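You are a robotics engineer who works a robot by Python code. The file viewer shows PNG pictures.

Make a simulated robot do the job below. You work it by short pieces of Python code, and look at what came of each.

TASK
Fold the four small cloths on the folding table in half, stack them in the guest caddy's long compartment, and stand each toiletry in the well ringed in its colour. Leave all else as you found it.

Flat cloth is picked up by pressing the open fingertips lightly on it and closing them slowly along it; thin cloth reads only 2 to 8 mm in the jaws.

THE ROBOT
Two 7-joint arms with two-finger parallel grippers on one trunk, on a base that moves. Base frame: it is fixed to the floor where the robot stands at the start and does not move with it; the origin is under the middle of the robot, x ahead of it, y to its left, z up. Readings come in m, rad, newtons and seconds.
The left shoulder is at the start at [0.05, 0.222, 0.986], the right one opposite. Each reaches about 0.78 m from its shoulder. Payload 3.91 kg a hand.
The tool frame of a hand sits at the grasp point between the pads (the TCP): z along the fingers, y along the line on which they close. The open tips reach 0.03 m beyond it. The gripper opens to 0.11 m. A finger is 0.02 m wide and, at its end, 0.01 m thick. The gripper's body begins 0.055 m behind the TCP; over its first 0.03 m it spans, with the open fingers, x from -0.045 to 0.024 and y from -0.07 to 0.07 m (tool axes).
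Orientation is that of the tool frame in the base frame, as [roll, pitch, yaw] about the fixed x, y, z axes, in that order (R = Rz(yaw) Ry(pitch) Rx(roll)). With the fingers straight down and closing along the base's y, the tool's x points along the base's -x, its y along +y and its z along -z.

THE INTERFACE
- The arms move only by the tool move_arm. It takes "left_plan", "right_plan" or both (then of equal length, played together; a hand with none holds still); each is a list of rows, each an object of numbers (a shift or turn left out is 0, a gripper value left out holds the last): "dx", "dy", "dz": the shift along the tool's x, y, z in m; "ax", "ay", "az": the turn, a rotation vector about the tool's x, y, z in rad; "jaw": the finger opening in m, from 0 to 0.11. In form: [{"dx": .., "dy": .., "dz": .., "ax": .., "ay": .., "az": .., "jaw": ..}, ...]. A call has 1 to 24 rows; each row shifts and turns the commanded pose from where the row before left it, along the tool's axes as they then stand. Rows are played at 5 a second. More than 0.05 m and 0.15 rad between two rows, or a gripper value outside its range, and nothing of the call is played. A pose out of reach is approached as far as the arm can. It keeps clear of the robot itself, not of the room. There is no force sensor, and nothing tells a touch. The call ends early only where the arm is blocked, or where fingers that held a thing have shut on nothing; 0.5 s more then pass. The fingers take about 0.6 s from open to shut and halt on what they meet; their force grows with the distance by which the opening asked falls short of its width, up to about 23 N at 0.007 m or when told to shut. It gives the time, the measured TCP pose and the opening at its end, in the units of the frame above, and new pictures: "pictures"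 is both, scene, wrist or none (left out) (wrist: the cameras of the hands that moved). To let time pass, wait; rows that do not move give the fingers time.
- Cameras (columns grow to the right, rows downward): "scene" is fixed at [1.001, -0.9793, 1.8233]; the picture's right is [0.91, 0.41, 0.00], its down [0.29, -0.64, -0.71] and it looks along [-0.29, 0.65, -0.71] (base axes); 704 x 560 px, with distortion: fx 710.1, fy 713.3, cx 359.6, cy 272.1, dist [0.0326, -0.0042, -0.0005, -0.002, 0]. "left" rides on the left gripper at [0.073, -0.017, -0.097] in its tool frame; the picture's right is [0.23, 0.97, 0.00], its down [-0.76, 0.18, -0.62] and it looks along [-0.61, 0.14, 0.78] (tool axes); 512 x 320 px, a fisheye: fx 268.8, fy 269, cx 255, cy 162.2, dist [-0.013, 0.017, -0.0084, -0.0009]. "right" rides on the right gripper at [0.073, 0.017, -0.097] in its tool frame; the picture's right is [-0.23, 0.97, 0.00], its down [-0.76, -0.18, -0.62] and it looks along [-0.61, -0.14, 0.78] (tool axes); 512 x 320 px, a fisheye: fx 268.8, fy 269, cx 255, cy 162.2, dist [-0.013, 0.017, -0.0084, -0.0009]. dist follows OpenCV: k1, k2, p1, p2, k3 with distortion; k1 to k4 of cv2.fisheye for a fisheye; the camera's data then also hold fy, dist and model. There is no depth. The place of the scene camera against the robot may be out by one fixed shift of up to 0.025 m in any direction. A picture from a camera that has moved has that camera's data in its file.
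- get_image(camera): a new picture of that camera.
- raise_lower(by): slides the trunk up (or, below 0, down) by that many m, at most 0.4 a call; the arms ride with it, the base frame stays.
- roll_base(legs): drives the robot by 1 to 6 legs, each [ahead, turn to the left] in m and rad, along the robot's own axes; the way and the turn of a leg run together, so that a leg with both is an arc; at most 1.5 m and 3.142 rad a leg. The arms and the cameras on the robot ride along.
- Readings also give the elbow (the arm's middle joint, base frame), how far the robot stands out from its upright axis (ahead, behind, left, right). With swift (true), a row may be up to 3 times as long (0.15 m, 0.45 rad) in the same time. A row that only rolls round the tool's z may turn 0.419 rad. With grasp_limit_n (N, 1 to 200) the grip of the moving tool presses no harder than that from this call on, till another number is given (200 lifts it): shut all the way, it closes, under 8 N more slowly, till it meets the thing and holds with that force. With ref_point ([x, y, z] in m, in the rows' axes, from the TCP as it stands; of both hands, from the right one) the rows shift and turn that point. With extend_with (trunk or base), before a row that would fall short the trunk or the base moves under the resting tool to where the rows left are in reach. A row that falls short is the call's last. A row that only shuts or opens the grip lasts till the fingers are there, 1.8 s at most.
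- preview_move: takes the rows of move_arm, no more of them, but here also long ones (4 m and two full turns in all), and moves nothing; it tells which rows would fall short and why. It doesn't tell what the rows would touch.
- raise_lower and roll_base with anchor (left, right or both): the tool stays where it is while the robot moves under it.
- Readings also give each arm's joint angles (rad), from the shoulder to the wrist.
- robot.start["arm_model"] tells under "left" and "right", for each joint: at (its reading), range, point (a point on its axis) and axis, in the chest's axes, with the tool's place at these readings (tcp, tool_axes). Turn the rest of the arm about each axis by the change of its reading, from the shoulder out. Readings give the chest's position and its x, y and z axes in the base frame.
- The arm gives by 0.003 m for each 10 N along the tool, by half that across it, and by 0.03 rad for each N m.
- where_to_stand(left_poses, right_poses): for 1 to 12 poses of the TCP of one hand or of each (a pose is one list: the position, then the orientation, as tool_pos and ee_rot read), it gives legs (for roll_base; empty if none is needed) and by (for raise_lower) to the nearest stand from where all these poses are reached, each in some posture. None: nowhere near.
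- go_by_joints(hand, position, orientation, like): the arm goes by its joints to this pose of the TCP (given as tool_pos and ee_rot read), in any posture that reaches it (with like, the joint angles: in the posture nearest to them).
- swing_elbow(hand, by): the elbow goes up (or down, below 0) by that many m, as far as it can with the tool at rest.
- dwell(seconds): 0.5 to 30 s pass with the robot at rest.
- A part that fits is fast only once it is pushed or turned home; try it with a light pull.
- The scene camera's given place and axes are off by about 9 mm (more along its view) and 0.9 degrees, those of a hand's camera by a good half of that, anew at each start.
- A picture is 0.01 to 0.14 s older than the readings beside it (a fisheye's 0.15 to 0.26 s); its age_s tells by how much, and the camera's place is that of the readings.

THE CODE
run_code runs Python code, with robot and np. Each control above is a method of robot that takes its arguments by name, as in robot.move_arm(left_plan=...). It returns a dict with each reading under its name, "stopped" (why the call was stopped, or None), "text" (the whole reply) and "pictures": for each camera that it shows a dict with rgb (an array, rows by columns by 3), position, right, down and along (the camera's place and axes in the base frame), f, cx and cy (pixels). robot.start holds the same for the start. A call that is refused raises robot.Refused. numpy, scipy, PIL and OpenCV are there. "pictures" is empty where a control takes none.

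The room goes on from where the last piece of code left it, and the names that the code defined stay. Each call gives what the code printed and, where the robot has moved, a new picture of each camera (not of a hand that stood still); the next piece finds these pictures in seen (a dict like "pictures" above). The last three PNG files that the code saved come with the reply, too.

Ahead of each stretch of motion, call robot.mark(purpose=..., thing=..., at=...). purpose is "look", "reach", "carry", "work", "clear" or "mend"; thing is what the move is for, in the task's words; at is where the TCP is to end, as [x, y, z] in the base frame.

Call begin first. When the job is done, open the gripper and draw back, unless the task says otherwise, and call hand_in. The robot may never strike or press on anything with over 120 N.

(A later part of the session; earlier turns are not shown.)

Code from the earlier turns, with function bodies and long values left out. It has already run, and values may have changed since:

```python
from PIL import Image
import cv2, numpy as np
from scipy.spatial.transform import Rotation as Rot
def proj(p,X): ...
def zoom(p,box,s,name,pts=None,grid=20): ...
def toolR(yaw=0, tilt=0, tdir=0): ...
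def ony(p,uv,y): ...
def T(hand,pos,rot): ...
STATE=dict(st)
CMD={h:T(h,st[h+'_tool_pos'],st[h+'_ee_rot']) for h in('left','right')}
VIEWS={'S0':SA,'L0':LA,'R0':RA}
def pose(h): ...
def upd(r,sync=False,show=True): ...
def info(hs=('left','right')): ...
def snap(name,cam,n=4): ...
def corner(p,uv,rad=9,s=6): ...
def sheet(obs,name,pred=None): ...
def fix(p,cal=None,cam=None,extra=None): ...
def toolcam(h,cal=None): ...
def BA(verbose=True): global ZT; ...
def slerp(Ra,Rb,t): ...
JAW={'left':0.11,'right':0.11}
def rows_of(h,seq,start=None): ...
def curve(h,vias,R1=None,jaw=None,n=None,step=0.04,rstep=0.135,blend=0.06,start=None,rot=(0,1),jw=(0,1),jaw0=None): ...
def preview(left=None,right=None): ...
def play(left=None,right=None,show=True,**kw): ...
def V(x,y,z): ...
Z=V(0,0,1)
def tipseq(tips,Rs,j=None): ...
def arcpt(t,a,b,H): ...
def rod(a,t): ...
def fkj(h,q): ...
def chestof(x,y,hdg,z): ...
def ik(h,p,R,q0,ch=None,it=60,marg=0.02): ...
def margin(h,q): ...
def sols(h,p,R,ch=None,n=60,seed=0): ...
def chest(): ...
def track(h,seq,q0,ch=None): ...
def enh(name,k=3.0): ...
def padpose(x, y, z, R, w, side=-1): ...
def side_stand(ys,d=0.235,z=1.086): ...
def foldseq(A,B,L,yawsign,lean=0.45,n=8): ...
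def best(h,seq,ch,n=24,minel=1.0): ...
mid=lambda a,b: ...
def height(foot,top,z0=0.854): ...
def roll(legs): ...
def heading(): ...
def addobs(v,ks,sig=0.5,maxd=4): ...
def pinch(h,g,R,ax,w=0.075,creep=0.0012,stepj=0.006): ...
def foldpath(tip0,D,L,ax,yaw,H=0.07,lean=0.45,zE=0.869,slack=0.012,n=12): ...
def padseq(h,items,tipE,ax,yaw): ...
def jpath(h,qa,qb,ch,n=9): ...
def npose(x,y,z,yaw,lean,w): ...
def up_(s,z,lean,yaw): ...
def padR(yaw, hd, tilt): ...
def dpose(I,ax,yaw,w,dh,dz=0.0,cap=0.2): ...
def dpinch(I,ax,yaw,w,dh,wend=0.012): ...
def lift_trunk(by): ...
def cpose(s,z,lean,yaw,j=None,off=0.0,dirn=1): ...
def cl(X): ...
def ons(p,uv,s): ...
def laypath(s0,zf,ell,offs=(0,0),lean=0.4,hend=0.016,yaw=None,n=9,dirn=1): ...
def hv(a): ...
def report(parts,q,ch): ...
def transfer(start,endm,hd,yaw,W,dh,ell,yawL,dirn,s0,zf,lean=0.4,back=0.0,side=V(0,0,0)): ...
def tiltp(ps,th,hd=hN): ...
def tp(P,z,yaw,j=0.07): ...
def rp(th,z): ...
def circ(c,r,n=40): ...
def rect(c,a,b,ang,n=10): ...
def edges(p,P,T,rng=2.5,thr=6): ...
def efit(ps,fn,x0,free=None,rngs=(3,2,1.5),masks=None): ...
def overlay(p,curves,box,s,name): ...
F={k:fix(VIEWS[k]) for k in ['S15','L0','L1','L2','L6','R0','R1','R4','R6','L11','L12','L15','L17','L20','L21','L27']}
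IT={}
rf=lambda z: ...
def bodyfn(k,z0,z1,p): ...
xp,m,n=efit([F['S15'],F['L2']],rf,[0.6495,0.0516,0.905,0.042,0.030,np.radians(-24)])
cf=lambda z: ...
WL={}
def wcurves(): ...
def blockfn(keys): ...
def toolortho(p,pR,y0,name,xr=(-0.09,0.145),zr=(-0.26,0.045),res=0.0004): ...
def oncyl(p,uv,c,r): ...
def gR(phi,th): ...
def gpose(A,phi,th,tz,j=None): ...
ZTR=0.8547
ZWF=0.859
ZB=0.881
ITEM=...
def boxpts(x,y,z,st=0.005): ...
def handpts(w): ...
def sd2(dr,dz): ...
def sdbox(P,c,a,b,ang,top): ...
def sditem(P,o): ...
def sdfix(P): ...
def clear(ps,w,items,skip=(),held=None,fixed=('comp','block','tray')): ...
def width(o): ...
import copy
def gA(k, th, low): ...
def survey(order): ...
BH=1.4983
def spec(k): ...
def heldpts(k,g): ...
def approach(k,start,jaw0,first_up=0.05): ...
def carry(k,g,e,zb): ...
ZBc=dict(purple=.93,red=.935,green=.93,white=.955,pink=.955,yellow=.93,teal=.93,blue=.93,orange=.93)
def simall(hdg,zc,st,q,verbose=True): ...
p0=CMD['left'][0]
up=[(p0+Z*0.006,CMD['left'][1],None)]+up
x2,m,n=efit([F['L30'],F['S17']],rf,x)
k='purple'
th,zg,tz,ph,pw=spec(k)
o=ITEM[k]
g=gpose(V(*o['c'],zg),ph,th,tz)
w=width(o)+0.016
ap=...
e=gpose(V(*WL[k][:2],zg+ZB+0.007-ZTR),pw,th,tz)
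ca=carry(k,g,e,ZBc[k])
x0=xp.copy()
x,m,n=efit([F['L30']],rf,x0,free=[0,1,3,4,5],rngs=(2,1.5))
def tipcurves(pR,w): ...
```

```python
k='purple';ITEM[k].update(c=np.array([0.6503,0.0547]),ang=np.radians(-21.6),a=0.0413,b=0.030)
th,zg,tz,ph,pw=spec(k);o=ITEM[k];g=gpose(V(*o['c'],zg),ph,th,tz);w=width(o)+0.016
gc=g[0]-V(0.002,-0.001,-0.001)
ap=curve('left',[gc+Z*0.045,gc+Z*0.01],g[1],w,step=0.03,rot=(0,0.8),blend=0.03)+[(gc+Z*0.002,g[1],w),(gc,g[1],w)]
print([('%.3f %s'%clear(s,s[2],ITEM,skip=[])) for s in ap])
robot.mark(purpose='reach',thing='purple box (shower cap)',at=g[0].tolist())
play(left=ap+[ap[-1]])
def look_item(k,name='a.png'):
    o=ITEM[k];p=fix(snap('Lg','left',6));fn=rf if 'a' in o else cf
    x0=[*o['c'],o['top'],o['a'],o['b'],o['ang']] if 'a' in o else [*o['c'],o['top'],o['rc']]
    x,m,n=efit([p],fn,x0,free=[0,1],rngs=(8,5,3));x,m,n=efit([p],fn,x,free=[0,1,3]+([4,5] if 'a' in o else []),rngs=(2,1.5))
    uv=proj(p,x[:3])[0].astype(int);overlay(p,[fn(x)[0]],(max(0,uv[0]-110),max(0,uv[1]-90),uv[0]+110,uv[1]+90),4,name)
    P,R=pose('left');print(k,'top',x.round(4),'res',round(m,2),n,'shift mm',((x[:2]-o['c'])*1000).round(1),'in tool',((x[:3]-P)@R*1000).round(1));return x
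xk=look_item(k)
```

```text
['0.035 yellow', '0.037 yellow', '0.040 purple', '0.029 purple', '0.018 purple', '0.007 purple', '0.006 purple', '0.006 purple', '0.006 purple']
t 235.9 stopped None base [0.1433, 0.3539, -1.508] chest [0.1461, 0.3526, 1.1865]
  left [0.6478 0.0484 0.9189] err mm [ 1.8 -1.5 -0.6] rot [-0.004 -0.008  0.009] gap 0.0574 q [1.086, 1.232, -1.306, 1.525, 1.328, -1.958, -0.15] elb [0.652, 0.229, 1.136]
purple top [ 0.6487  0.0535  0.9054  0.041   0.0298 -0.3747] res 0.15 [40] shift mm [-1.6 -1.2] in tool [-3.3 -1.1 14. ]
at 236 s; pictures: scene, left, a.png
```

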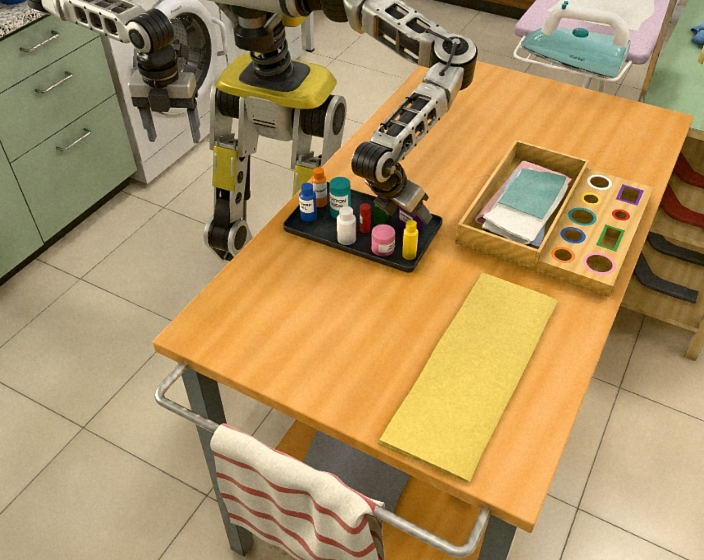

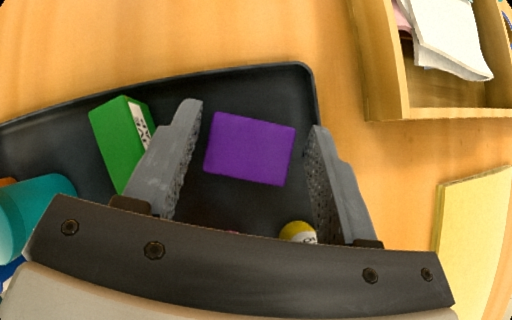

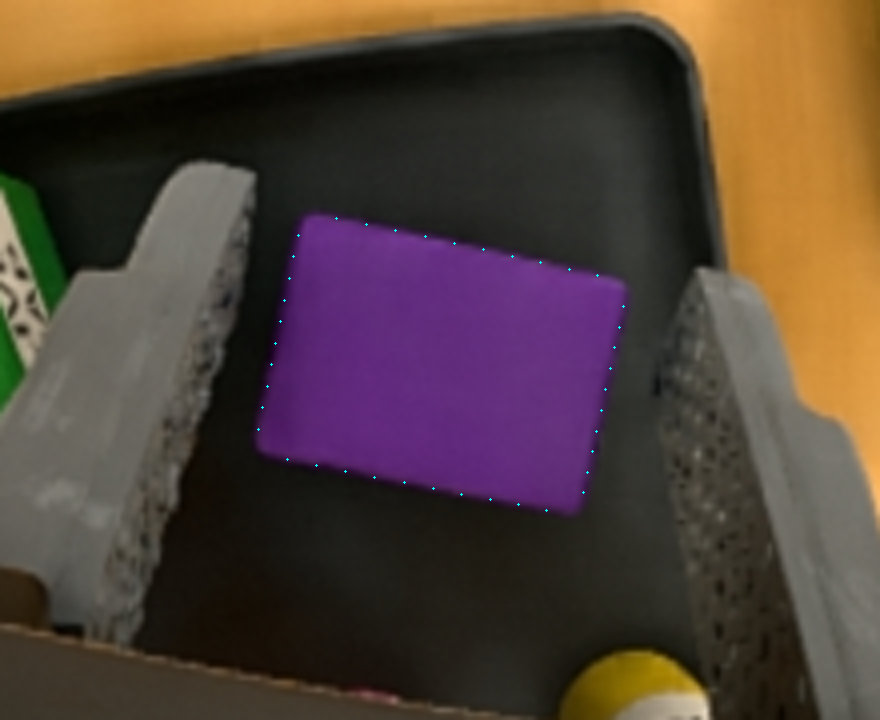

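```python
HOLD={}
def grip(k,N,x,centre=True):
    P,R=pose('left');dy=((x[:3]-P)@R[:,1]);p,Rc=CMD['left']
    seq=[(p+R[:,1]*dy,Rc,width(ITEM[k])+0.007)] if centre and abs(dy)>0.0012 else []
    if seq: p=seq[0][0]
    play(left=seq+[(p,Rc,0.0),(p,Rc,0.0)],grasp_limit_n=N)
    o=ITEM[k];o['c']=x[:2].copy();x=look_item(k);P,R=pose('left')
    ang=x[5] if 'a' in o else 0.0
    HOLD.update(k=k,p=(x[:3]-P)@R,R=R.T@Rot.from_euler('z',ang).as_matrix(),h=o['top']-ZTR,x=x,g=(P,R),gap=STATE['left_finger_gap'])
    return x
robot.mark(purpose='reach',thing='purple box (shower cap)',at=CMD['left'][0].tolist())
xk=grip('purple',6,xk)
```

```text
t 237.7 stopped None base [0.1433, 0.3539, -1.508] chest [0.1461, 0.3526, 1.1865]
  left [0.6481 0.0485 0.9187] err mm [ 2.1 -1.4 -0.8] rot [ 0.002 -0.004  0.01 ] gap 0.0414 q [1.086, 1.229, -1.306, 1.518, 1.328, -1.962, -0.155] elb [0.651, 0.228, 1.136]
purple top [ 0.6502  0.0532  0.9054  0.0406  0.0298 -0.3701] res 0.19 [37] shift mm [ 1.5 -0.3] in tool [-3.2  0.2 13.9]
at 238 s; pictures: scene, left, a.png
```

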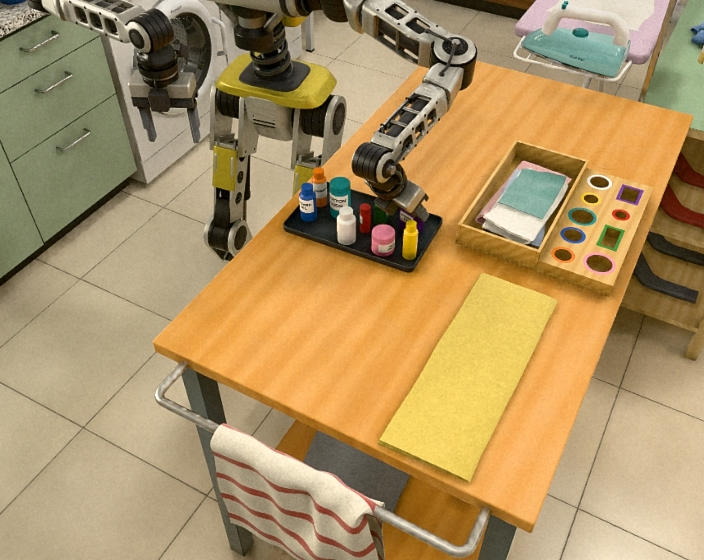

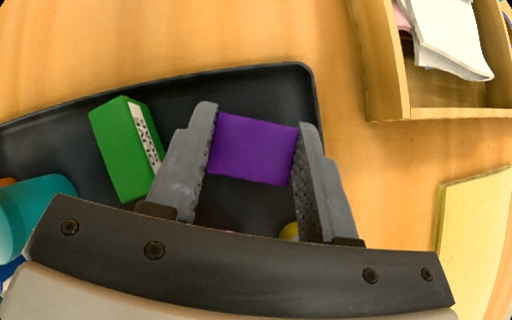

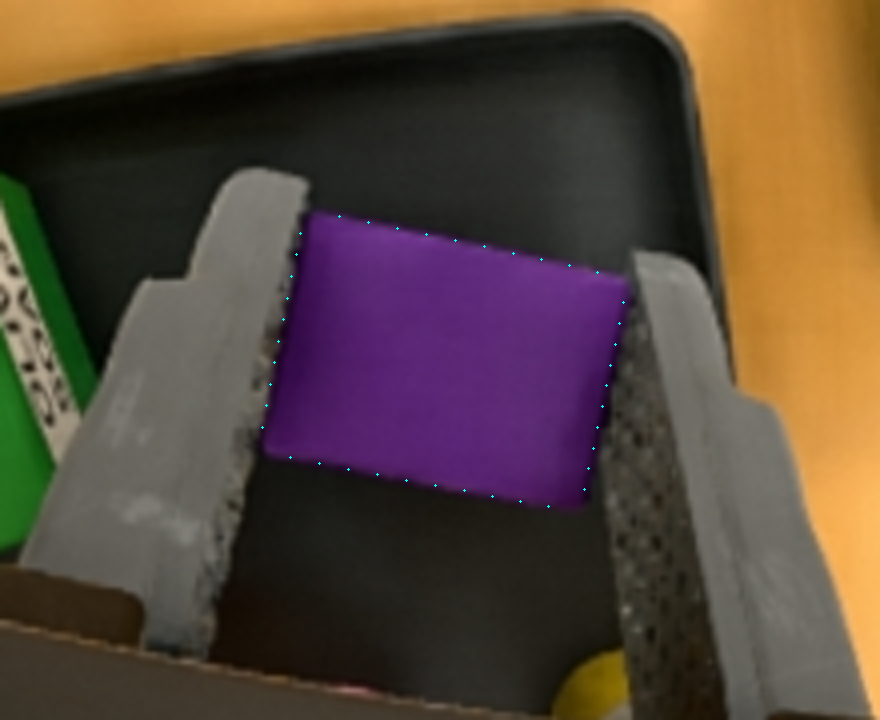

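```python
DW=np.array([-0.001,0.0016])   # wells as the wrist camera sees them, against the scene fit
EP=V(0.003,0.001,-0.001);ER=V(0.0,-0.006,0.009)   # usual standing error of the arm out there
def lean_now(): R=pose('left')[1];return np.arccos(-R[2,2])
def target(k,hb,pw,dw=None):
    """true tool pose that puts the held thing's bottom hb above the block's top, over its well"""
    R=gR(pw,HOLD['th']);top=V(*(WL[k][:2]+(DW if dw is None else dw)),ZB+hb+HOLD['h']);return top-R@HOLD['p'],R
def cmd(t,ep=None,er=None,j=None):
    ep=EP if ep is None else ep;er=ER if er is None else er
    return (t[0]-ep,Rot.from_rotvec(-er).as_matrix()@t[1],j)
def do_carry(k,pw,hb=0.009,go=True):
    HOLD['th']=lean_now();HOLD['pw']=pw;e=cmd(target(k,hb,pw));g=CMD['left'];ca=carry(k,g,e,ZBc[k]);H=heldpts(k,pose('left'))
    print(len(ca),'clear %.3f %s'%min(clear(s,width(ITEM[k]),ITEM,skip=[k],held=H) for s in ca),'rim %.3f'%min(sdfix(s[0]+H@s[1].T)['comp'].min() for s in ca))
    r=robot.preview_move(left_plan=rows_of('left',ca[:24]));print(r['text'])
    if go and 'every row is in reach' in r['text']:
        robot.mark(purpose='carry',thing=NAME[k],at=target(k,ZWF-ZB,pw)[0].tolist());play(left=ca+[ca[-1]]*2)
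    return ca
NAME=dict(purple='purple box (shower cap)',red='red tube',green='green soap box',white='white bottle (mouthwash)',pink='pink jar',yellow='yellow bottle',teal='teal jar (cotton buds)',blue='blue bottle (shower gel)',orange='orange bottle (shampoo)')
ca=do_carry('purple',BH-np.pi/2)
zoom(snap('Lh','left',6),(0,0,512,320),2,'a.png');zoom(snap('Sh','scene',12),(570,130,670,230),8,'b.png',grid=10)
```

```text
18 clear 0.019 yellow rim 0.024
every row is in reach
t 241.8 stopped None base [0.1433, 0.3539, -1.508] chest [0.1462, 0.3526, 1.1872]
  left [1.0281 0.3186 0.9565] err mm [-0.4  1.8  1.5] rot [ 0.    -0.009  0.01 ] gap 0.0414 q [1.864, 1.932, -1.948, 0.801, 1.328, -0.864, -2.716] elb [0.65, 0.417, 1.155]
at 242 s; pictures: scene, left, a.png, b.png
```

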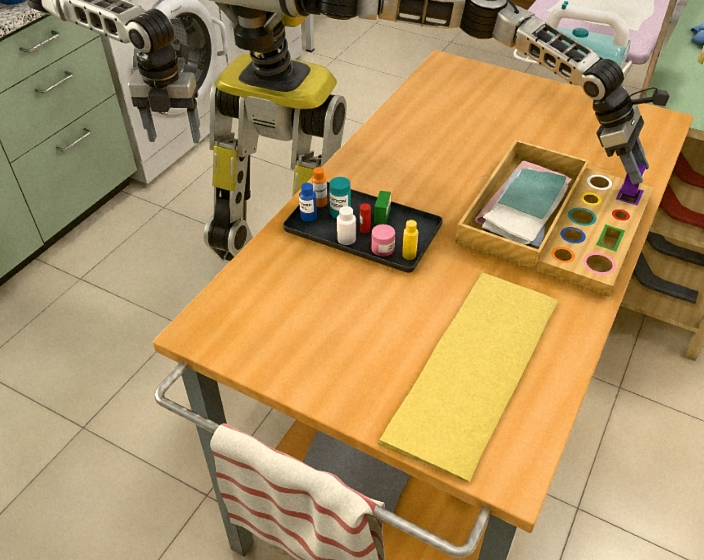

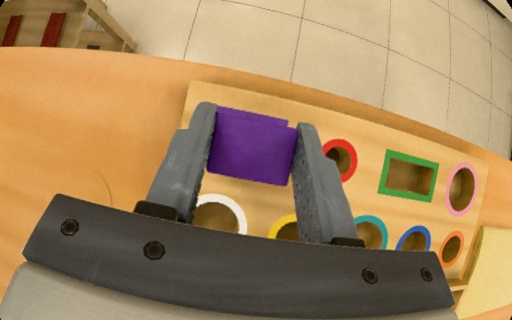

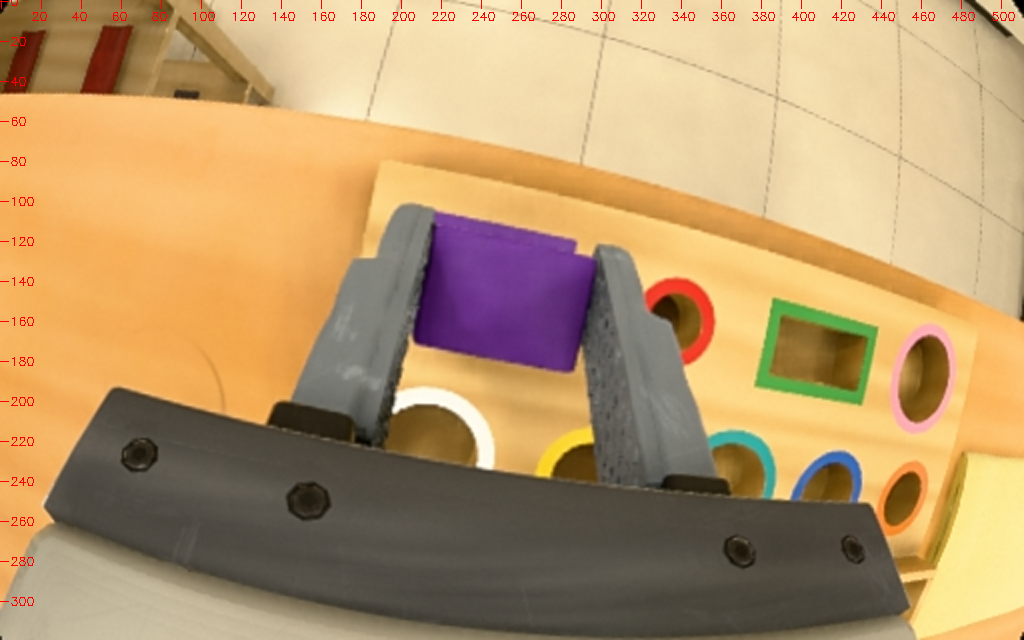

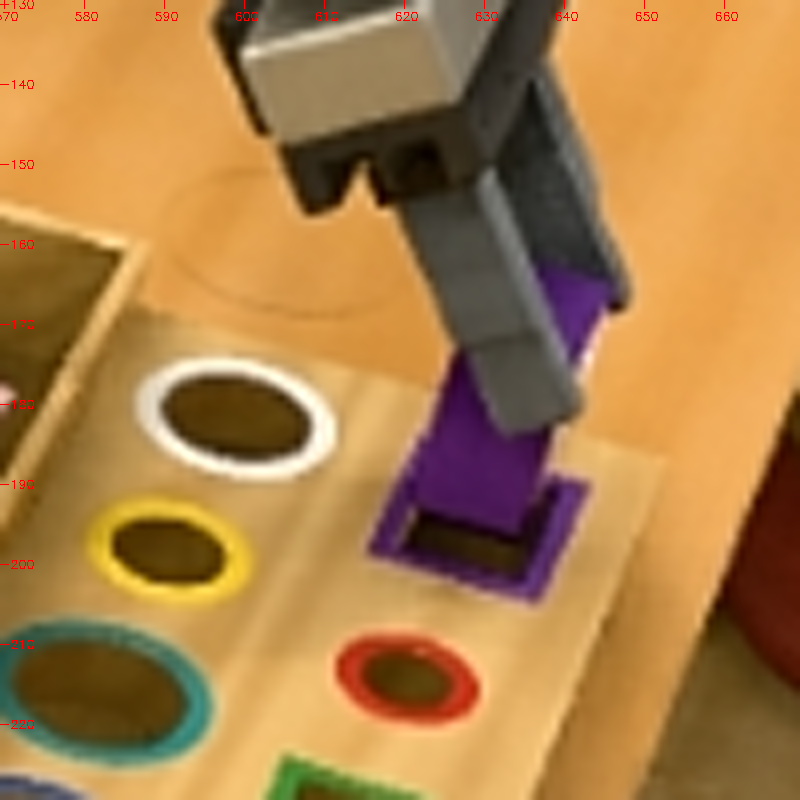

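```python
PLACED={}
def itempts(o,z0=None):
    z0=o['z0'] if z0 is None else z0
    if 'a' in o:
        u=hv(o['ang'])*o['a']/2;v=hv(o['ang']+np.pi/2)*o['b']/2;return np.array([V(*o['c'],z)+su*u+sv*v for z in(z0,o['top']) for su in(1,-1) for sv in(1,-1)])
    return np.vstack([circ(V(*o['c'],z),r,16)[0] for z,r in((z0,o['r']),(o['sh'],o['r']),(o['top'],o['rc']))])
def occl(p,extra=()):
    P,R=pose('left');w=STATE['left_finger_gap'];m=np.zeros(p['rgb'].shape[:2],np.uint8)
    parts=[boxpts((-.024,.024),(-.06,.06),(-.1,-.054),.01)]+[boxpts((-.011,.011),(w/2,w/2+.015),(-.045,.03),.01)*[1,s,1] for s in(1,-1)]+[boxpts((-.013,.013),(w/2-.002,w/2+.021),(-.06,-.042),.01)*[1,s,1] for s in(1,-1)]
    for X in [P+q@R.T for q in parts]+list(extra)+[itempts(o) for o in PLACED.values()]:
        cv2.fillConvexPoly(m,cv2.convexHull(proj(p,X).round().astype(np.int32)),1)
    return cv2.dilate(m,np.ones((7,7),np.uint8))
def held_now():
    P,R=pose('left');k=HOLD['k'];o=dict(ITEM[k]);up=R@V(np.sin(HOLD['th']),0,-np.cos(HOLD['th']));top=P+R@HOLD['p']
    o.update(c=top[:2],top=top[2],z0=top[2]-HOLD['h'])
    if 'a' in o: o['ang']=np.arctan2(R[1,1],R[0,1])
    else: o['sh']=top[2]-(ITEM[k]['top']-ITEM[k]['sh'])
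    return o,up,top
def measure(k,fresh=True):
    global DWm
    if fresh: snap('Lh','left',6);snap('Sh','scene',12)
    p=fix(VIEWS['Lh']);s=fix(VIEWS['Sh']);o,up,top=held_now();P,R=pose('left');box='a' in o;fn=rf if box else cf
    x0=[*top,o['a'],o['b'],o['ang']] if box else [*top,o['rc']]
    x,m,n=efit([p],fn,x0,free=[0,1],rngs=(2,1.5));slip=(x[:3]-top)@R;print('top slip mm',(slip*1000).round(1),round(m,2),n,'tilt mrad',(up[:2]*1000).round(1))
    M=occl(p,[itempts(o)]);bf=blockfn(list(WL));uv=proj(p,bf([*DW,0,0])[0]).round().astype(int);ins=(uv[:,0]>0)&(uv[:,0]<511)&(uv[:,1]>0)&(uv[:,1]<319)
    vis=ins.copy();vis[ins]=M[uv[ins,1],uv[ins,0]]==0;X0=bf([*DW,0,0])[0];vis&=np.linalg.norm(X0[:,:2]-WL[k][:2],axis=1)<0.19
    bv=lambda z:tuple(a[vis] for a in bf(z));b,m,n=efit([p],bv,[*DW,0,0],free=[0,1],rngs=(3,2));b2,m2,n=efit([p],bv,b,rngs=(2,1.5))
    c0=V(0.99,0.2,0);wc=Rot.from_euler('z',b2[3]).apply(V(*WL[k][:2],0)-c0)+c0+b2[:3]
    print('block 2dof',(b[:2]*1000).round(1),round(m,2),' 4dof',(b2*1000).round(1),round(m2,2),n,'-> well shift',((wc[:2]-WL[k][:2])*1000).round(1))
    bot=x[:3]-up*HOLD['h'];ew=wc[:2]-bot[:2];print('bottom',bot.round(4),'to go (wrist) mm',(ew*1000).round(1),'yaw to go mrad',round(1000*(((BH+b2[3]-o['ang'])+np.pi/2)%np.pi-np.pi/2),1) if box else '')
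    # scene: upright silhouette of the lower part
    def sil(z):
        c=V(z[0],z[1],bot[2]);hs=np.linspace(0.002,0.017,10)
        if box:
            C=np.array([c+su*hv(o['ang'])*o['a']/2+sv*hv(o['ang']+np.pi/2)*o['b']/2 for su in(1,-1) for sv in(1,-1)]);d=c-s['position'];n_=np.cross(Z,d);t=(C-c)@n_;E=[C[t.argmax()],C[t.argmin()]]
        else: d=c-s['position'];n_=np.cross(Z,d);n_/=np.linalg.norm(n_);E=[c+n_*o['r'],c-n_*o['r']]
        return np.array([e+up*h for e in E for h in hs]),np.tile(up,(20,1))
    y_s=bot[1]-(wc[1]-WL[k][1]);xs,m,n=efit([s],sil,[bot[0]-(wc[0]-WL[k][0]),y_s],free=[0],rngs=(1.5,1.2));print('x to go (scene) mm',round((WL[k][0]-xs[0])*1000,1),round(m,2),n)
    overlay(p,[fn(x)[0],bv(b2)[0]],(0,40,512,290),2,'a.png');uv=proj(s,WL[k][:3])[0].astype(int);overlay(s,[sil(xs)[0]],(uv[0]-35,uv[1]-45,uv[0]+35,uv[1]+20),10,'b.png')
    HOLD['p']=(x[:3]-P)@R;DWm=wc[:2]-WL[k][:2];return ew
ew=measure('purple',False)
```

```text
top slip mm [ 0.4 -0.   0.3] 0.22 [33] tilt mrad [-3.  -0.1]
block 2dof [-0.2  1.8] 0.34  4dof [-0.4  0.2 -2.2  1.9] 0.15 [87] -> well shift [-0.7  0.3]
bottom [1.0339 0.318  0.8925] to go (wrist) mm [ 3.1 -2.1] yaw to go mrad 1.2
x to go (scene) mm 5.1 0.23 [14]
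at 242 s; pictures: a.png, b.png
```

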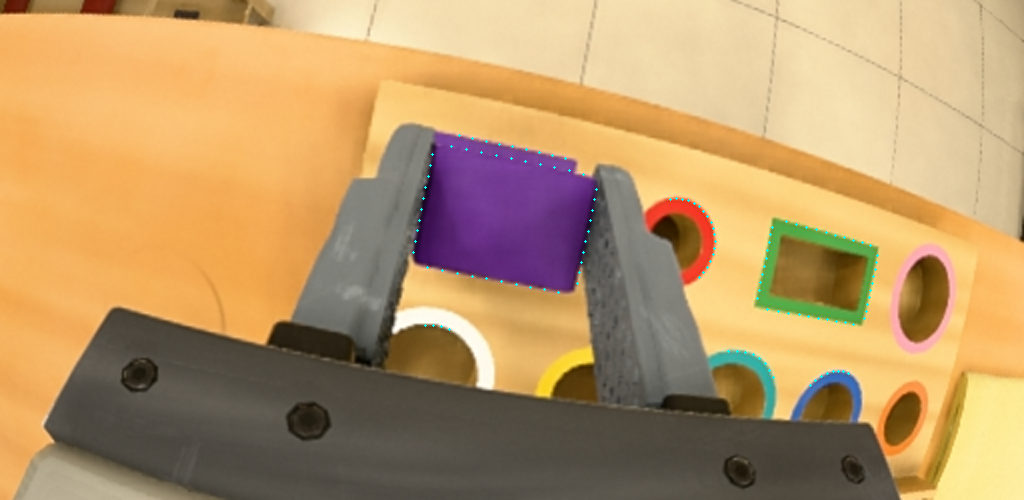

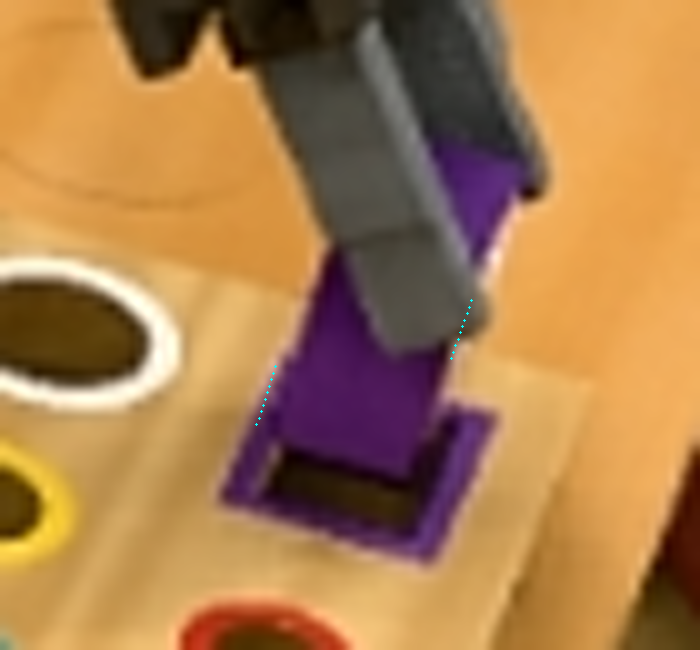

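```python
s=fix(VIEWS['Sh']);uv=proj(s,WL['purple'][:3])[0].astype(int);o,up,top=held_now()
px=lambda X,Y:(uv[0]-35+X/10-.5,uv[1]-45+Y/10-.5)
C=itempts(o)[:4];print(C.round(4))
for zz in [(276,443),(408,478)]:
    print(ony(s,[px(*zz)],0.318-0.0206+(0.001 if zz[0]<300 else -0.001)).round(4))
def be(z):
    q=dict(o);q['c']=np.array(z[:2]);q['z0']=z[2];P=itempts(q);t=np.linspace(.15,.85,8)[:,None];f=sorted(range(4),key=lambda i:P[i,1])[:2];f.sort(key=lambda i:P[i,0]);A,B=P[f[0]],P[f[1]];far=max([i for i in range(4) if i not in f],key=lambda i:P[i,0])
    return np.vstack([A+(B-A)*t,P[far]+Z*t*0.012+Z*0.003,A+Z*t*0.015+Z*0.018]),np.vstack([[(B-A)/np.linalg.norm(B-A)]*8,[Z]*16])
x,m,n=efit([s],be,[1.0339,0.318,0.8925],free=[0,2],rngs=(1.5,1));print(x.round(4),m,n,'to go',(WL['purple'][0]-x[0])*1000)
overlay(s,[be(x)[0]],(uv[0]-35,uv[1]-45,uv[0]+35,uv[1]+20),12,'b.png');
```

```text
[[1.0473 0.2963 0.8925]
 [1.0174 0.2985 0.8925]
 [1.0502 0.3375 0.8925]
 [1.0203 0.3397 0.8925]]
[[1.021  0.2984 0.891 ]]
[[1.0477 0.2964 0.8922]]
[1.0351 0.318  0.8917] 0.10293438099052349 [21] to go 2.597941538093007
at 242 s; pictures: b.png
```

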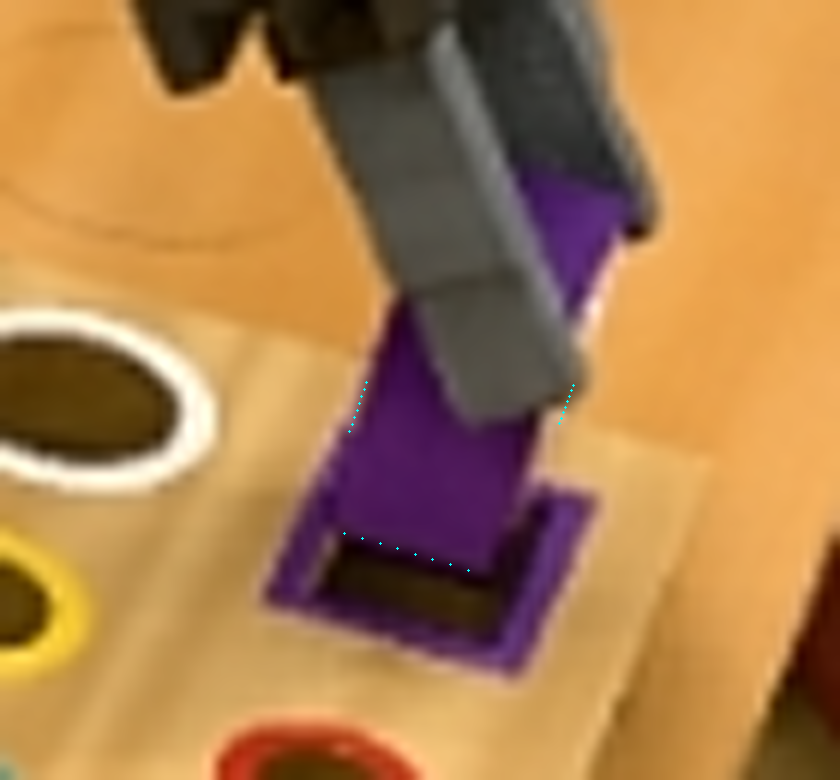

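```python
def bottom():
    o,up,top=held_now();return top-up*HOLD['h']
def insert(k,ew,zmid=0.8835,zin=0.873):
    goal=bottom()[:2]+ew;p,R=CMD['left'];b=bottom();robot.mark(purpose='carry',thing=NAME[k]+' into its well',at=(pose('left')[0]+V(*ew,ZWF-b[2])).tolist())
    dz=zmid-b[2];seq=[(p+V(*ew,dz*0.55),R,None),(p+V(*ew,dz),R,None)];play(left=seq,show=False)
    b=bottom();r=goal-b[:2];print('above rim',b.round(4),'left over mm',(r*1000).round(1));e0=(pose('left')[0]-CMD['left'][0])[2]
    p,R=CMD['left'];c=V(*r,0) if np.linalg.norm(r)>0.0003 else V(0,0,0);dz=zin-b[2]
    play(left=[(p+c+Z*dz*t,R,None) for t in(0.15,0.42,0.7,1.0)],show=False)
    b=bottom();e1=(pose('left')[0]-CMD['left'][0])[2];print('in',b.round(4),'off mm',((goal-b[:2])*1000).round(1),'z lag mm',round((e1-e0)*1000,1),'gap',STATE['left_finger_gap'])
    HOLD['goal']=goal;HOLD['e0']=e0
    return check(k)
def check(k):
    p=fix(snap('Lg','left',4));o,up,top=held_now();box='a' in o;fn=rf if box else cf
    x0=[*top,o['a'],o['b'],o['ang']] if box else [*top,o['rc']]
    x,m,n=efit([p],fn,x0,free=[0,1],rngs=(4,2,1.5));x,m,n=efit([p],fn,x,free=[0,1,2],rngs=(2,1.5));print('top against the grip mm',((x[:3]-top)*1000).round(1),round(m,2),n)
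    s=fix(snap('Sh','scene',6));uv=proj(s,WL[k][:3])[0].astype(int);overlay(s,[itempts(o)],(uv[0]-35,uv[1]-45,uv[0]+35,uv[1]+20),10,'b.png');return x[:3]-top
d=insert('purple',np.array([0.003,-0.002]))
```

```text
above rim [1.0367 0.3168 0.8837] left over mm [ 0.3 -0.8]
in [1.0371 0.3151 0.8753] off mm [-0.2  0.9] z lag mm 2.2 gap 0.0414
top against the grip mm [-0.4  0.4  3. ] 0.28 [34]
at 244 s; pictures: scene, left, b.png
```

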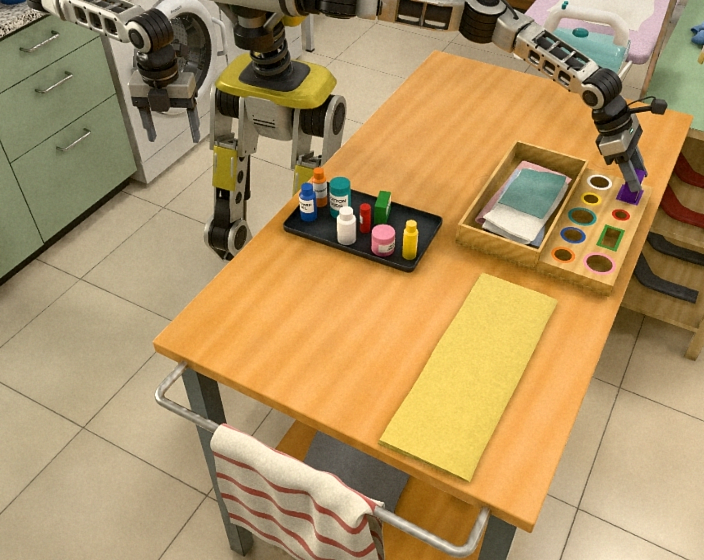

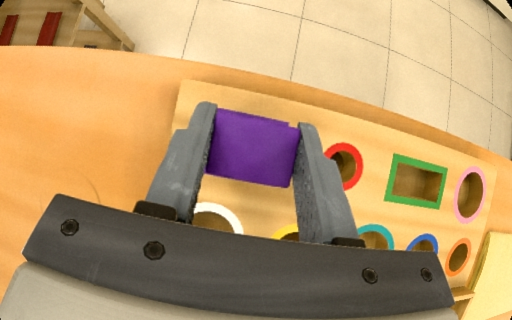

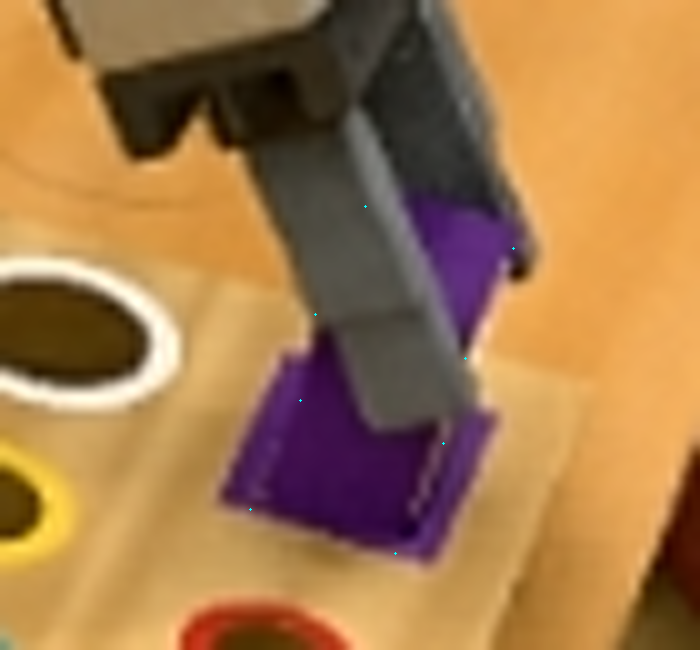

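```python
keep=HOLD['p'].copy();HOLD['p']=HOLD['p']+pose('left')[1].T@V(0,0,0.003)
ew=measure('purple')
s=snap('Sh','scene',30);a=s['rgb'].astype(float);b=VIEWS['S15']['rgb'].astype(float)
im=[cv2.resize((255*(x[178:210,610:650]/255)**0.6).astype(np.uint8),None,fx=16,fy=16,interpolation=cv2.INTER_CUBIC) for x in(a,b)]
Image.fromarray(np.hstack(im)).save('c.png');info(('left',))
```

```text
top slip mm [-0.3 -0.3 -0.2] 0.3 [34] tilt mrad [-8.9  2. ]
block 2dof [-0.1  3. ] 0.49  4dof [-0.4  0.9 -2.8 -0.8] 0.16 [72] -> well shift [-0.3  0.9]
bottom [1.0367 0.3155 0.8783] to go (wrist) mm [0.7 1. ] yaw to go mrad -0.4
x to go (scene) mm -1.2 0.27 [20]
t 243.7 stopped None base [0.1433, 0.3539, -1.508] chest [0.1453, 0.3528, 1.1872]
  left [1.0309 0.3158 0.9392] err mm [-0.9  1.8  3.9] rot [-0.002 -0.015  0.009] gap 0.0414 q [1.929, 1.902, -2.077, 0.742, 1.384, -0.805, -2.73] elb [0.653, 0.407, 1.15]
at 244 s; pictures: a.png, b.png, c.png
```

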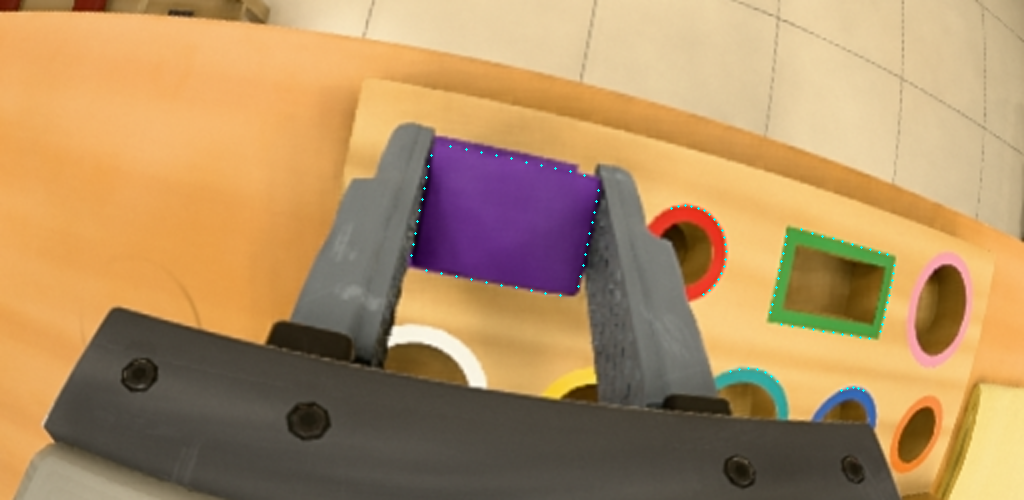

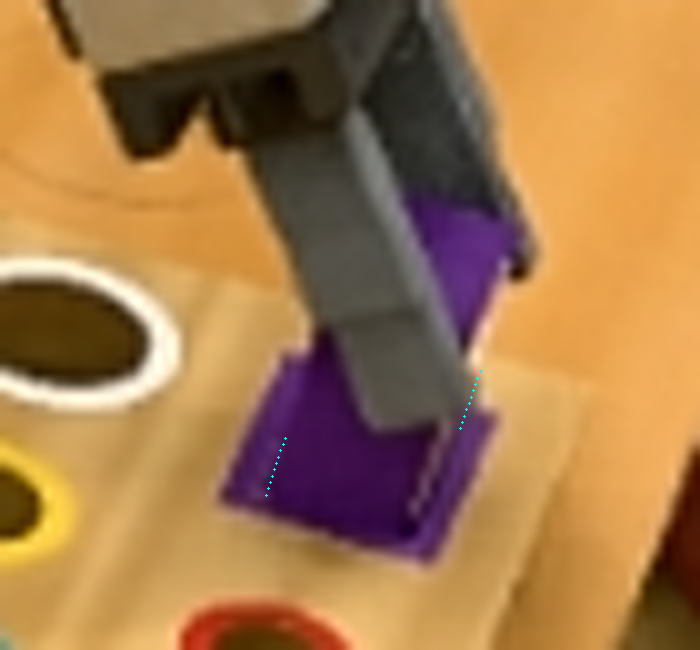

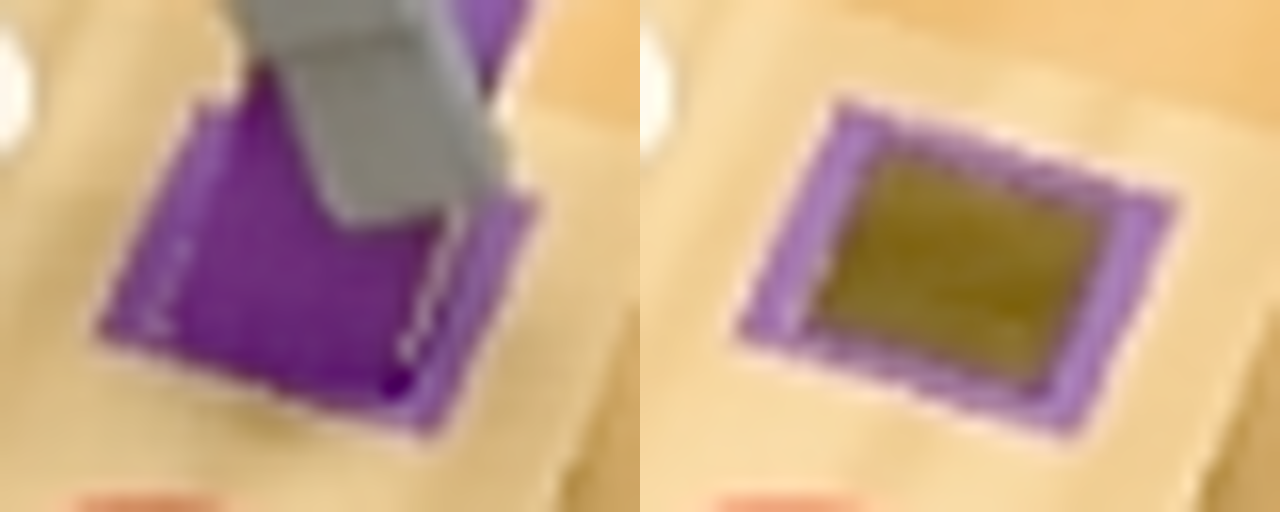

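```python
p,R=CMD['left']
play(left=[(p+V(0.0002,0.0004,0.0011),R,None),(p+V(0.0005,0.0013,0.0011),R,None),(p+V(0.0007,0.0022,0.0009),R,None),(p+V(0.0007,0.0022,0.0),R,None)])
b=bottom();print(b.round(4),'z lag',((pose('left')[0]-CMD['left'][0])[2]-HOLD['e0'])*1000);d=check('purple')
```

```text
t 244.8 stopped None base [0.1434, 0.3539, -1.508] chest [0.1463, 0.3526, 1.1871]
  left [1.0322 0.3186 0.9365] err mm [-0.3  2.4  1.2] rot [ 0.001 -0.01   0.01 ] gap 0.0414 q [1.937, 1.899, -2.087, 0.724, 1.396, -0.805, -2.747] elb [0.653, 0.406, 1.149]
[1.0378 0.3185 0.8755] z lag -0.48510825737246854
top against the grip mm [-0.  -0.   2.4] 0.43 [35]
at 245 s; pictures: scene, b.png
```

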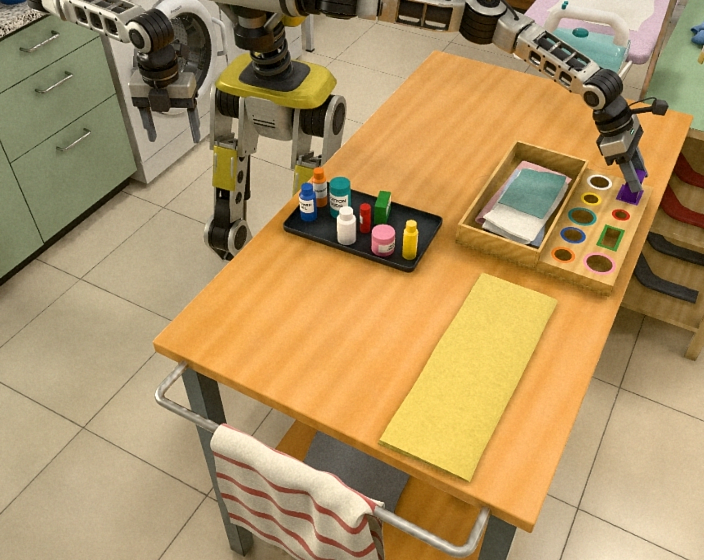

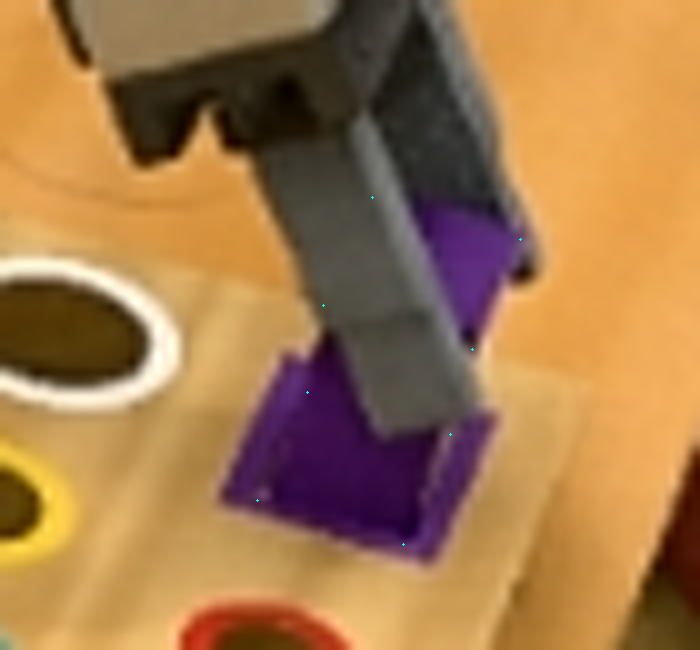

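```python
def seat(k,zf,c=V(0,0,0)):
    p,R=CMD['left'];dz=zf-bottom()[2];e0=(pose('left')[0]-p)[2]
    play(left=[(p+c*min(1,2*t)+Z*dz*t,R,None) for t in(0.3,0.6,0.85,1.0)],show=False)
    b=bottom();print('seated?',b.round(4),'z lag mm',round(((pose('left')[0]-CMD['left'][0])[2]-e0)*1000,1),'gap',STATE['left_finger_gap']);return check(k)
d=seat('purple',0.8575,V(-0.0002,-0.0008,0))
```

```text
seated? [1.0372 0.3173 0.8581] z lag mm 0.6 gap 0.0414
top against the grip mm [ 0.3 -0.1  0.8] 0.31 [37]
at 246 s; pictures: scene, left, b.png
```

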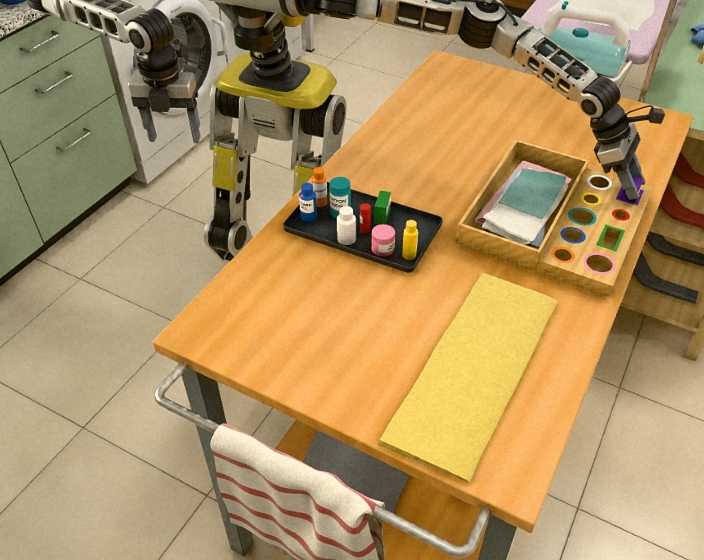

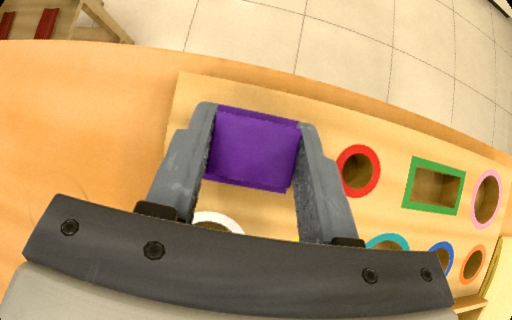

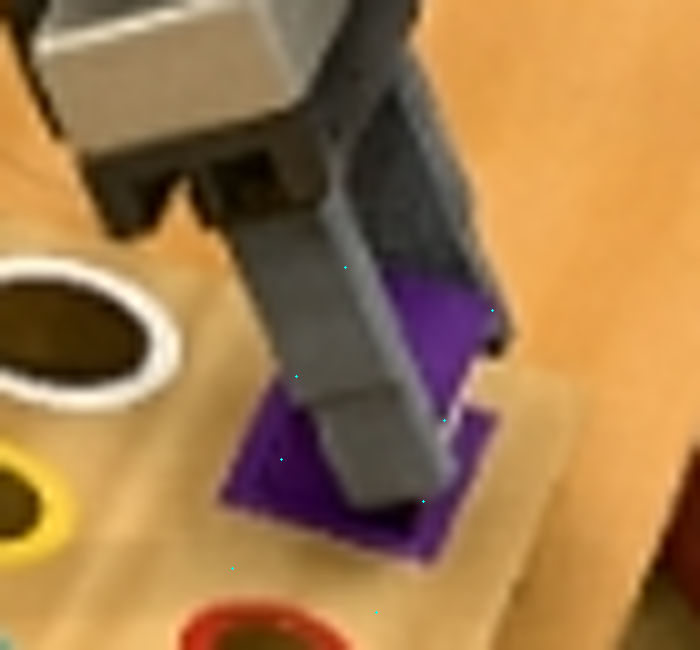

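```python
def release(k,extra=0.011):
    p,R=CMD['left'];w=STATE['left_finger_gap']+extra;o,up,top=held_now()
    robot.mark(purpose='clear',thing=NAME[k],at=(p+Z*0.07).tolist())
    play(left=[(p,R,w)],show=False);print('gap',STATE['left_finger_gap'])
    PLACED[k]=o;ITEM[k]=o
release('purple')
d=check('purple')
k='red';ap,g,w=approach(k,CMD['left'],JAW['left']);print(len(ap),'%.3f %s'%min(clear(s,s[2],ITEM,skip=[k] if i>=len(ap)-5 else []) for i,s in enumerate(ap) if i>1))
print(report([ap],STATE['left_joint angles'],None));r=preview(left=ap)
```

```text
gap 0.0524
top against the grip mm [-0.  -1.  -0.6] 0.22 [37]
20 0.006 white
(' | e0.023 m0.02(q7) el1.15', array([ 0.3438,  1.8285, -0.9519,  2.1858,  0.9723, -0.3922, -2.4766]))
preview: left hand would fall short: row 12, 13, 14 (row 12: joint 7 at its end (1 is at the shoulder); short by 0.037 m and 0.14 rad; another posture of the arm reaches the last pose; with extend_with the robot looks for a place from which the rows are in reach)
at 247 s; pictures: scene, left, b.png
```

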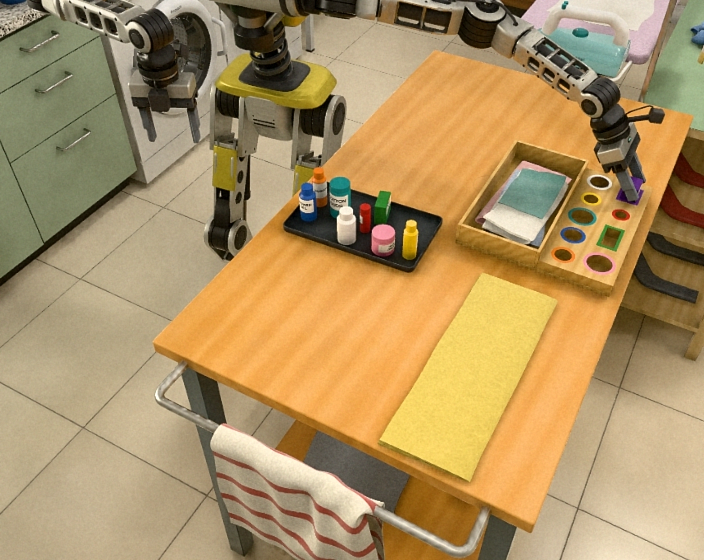

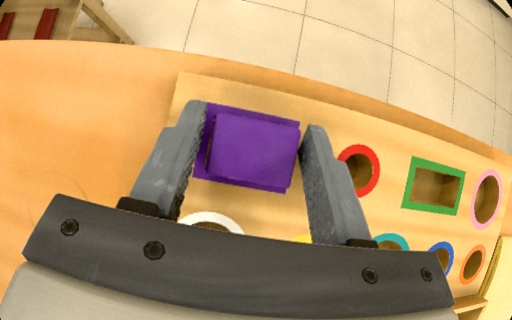

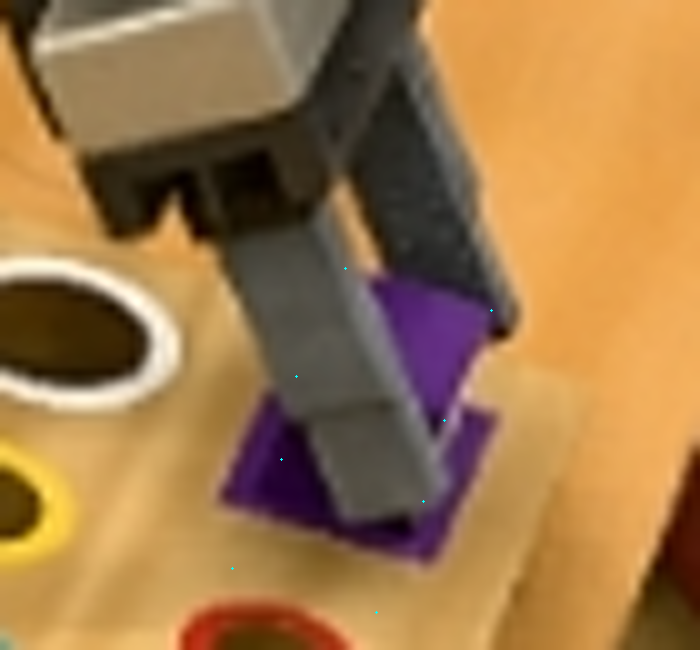

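```python
its=copy.deepcopy(ITEM);its['white'].update(c=WL['white'][:2].copy(),top=its['white']['top']+0.003,sh=its['white']['sh']+0.003)
th,zg,tz,ph,pw=spec('red')
for a in range(-100,-20,10):
    g=gpose(V(*its['red']['c'],zg),np.radians(a),th,tz);print(a,'%.3f %s'%min(clear((g[0]+Z*d,g[1]),0.035,its,skip=['red']) for d in(0,.01,.02,.04)),end='; ')
g=gpose(V(*WL['red'][:2],zg+0.003),np.radians(-8),th,tz);print('\nplace',clear(g,0.032,its,skip=['red']))
ZWF=0.857;ZB=0.878;DW=np.array([-0.0005,0.0016])
k='white';ap,g,w=approach(k,CMD['left'],JAW['left']);print(len(ap),[('%.3f %s'%clear(s,s[2],ITEM,skip=[])) for s in ap])
print(report([ap],STATE['left_joint angles'],None));print(robot.preview_move(left_plan=rows_of('left',ap))['text'])
```

```text
-100 0.012 pink; -90 0.011 pink; -80 0.011 teal; -70 0.009 teal; -60 0.008 green; -50 0.005 green; -40 0.002 green; -30 -0.000 green; 
place (np.float64(0.013000000000000012), 'block')
19 ['0.008 purple', '0.035 purple', '0.055 purple', '0.055 comp', '0.051 comp', '0.051 comp', '0.050 comp', '0.050 comp', '0.050 comp', '0.051 comp', '0.056 yellow', '0.036 yellow', '0.048 yellow', '0.029 white', '0.022 white', '0.012 white', '-0.000 red', '-0.006 red', '-0.006 red']
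(' | e0.000 m0.31(q7) el1.16', array([ 1.4888,  1.2948, -1.8225,  2.0675,  0.9748, -1.33  , -1.4246]))
every row is in reach
at 247 s; pictures: scene
```

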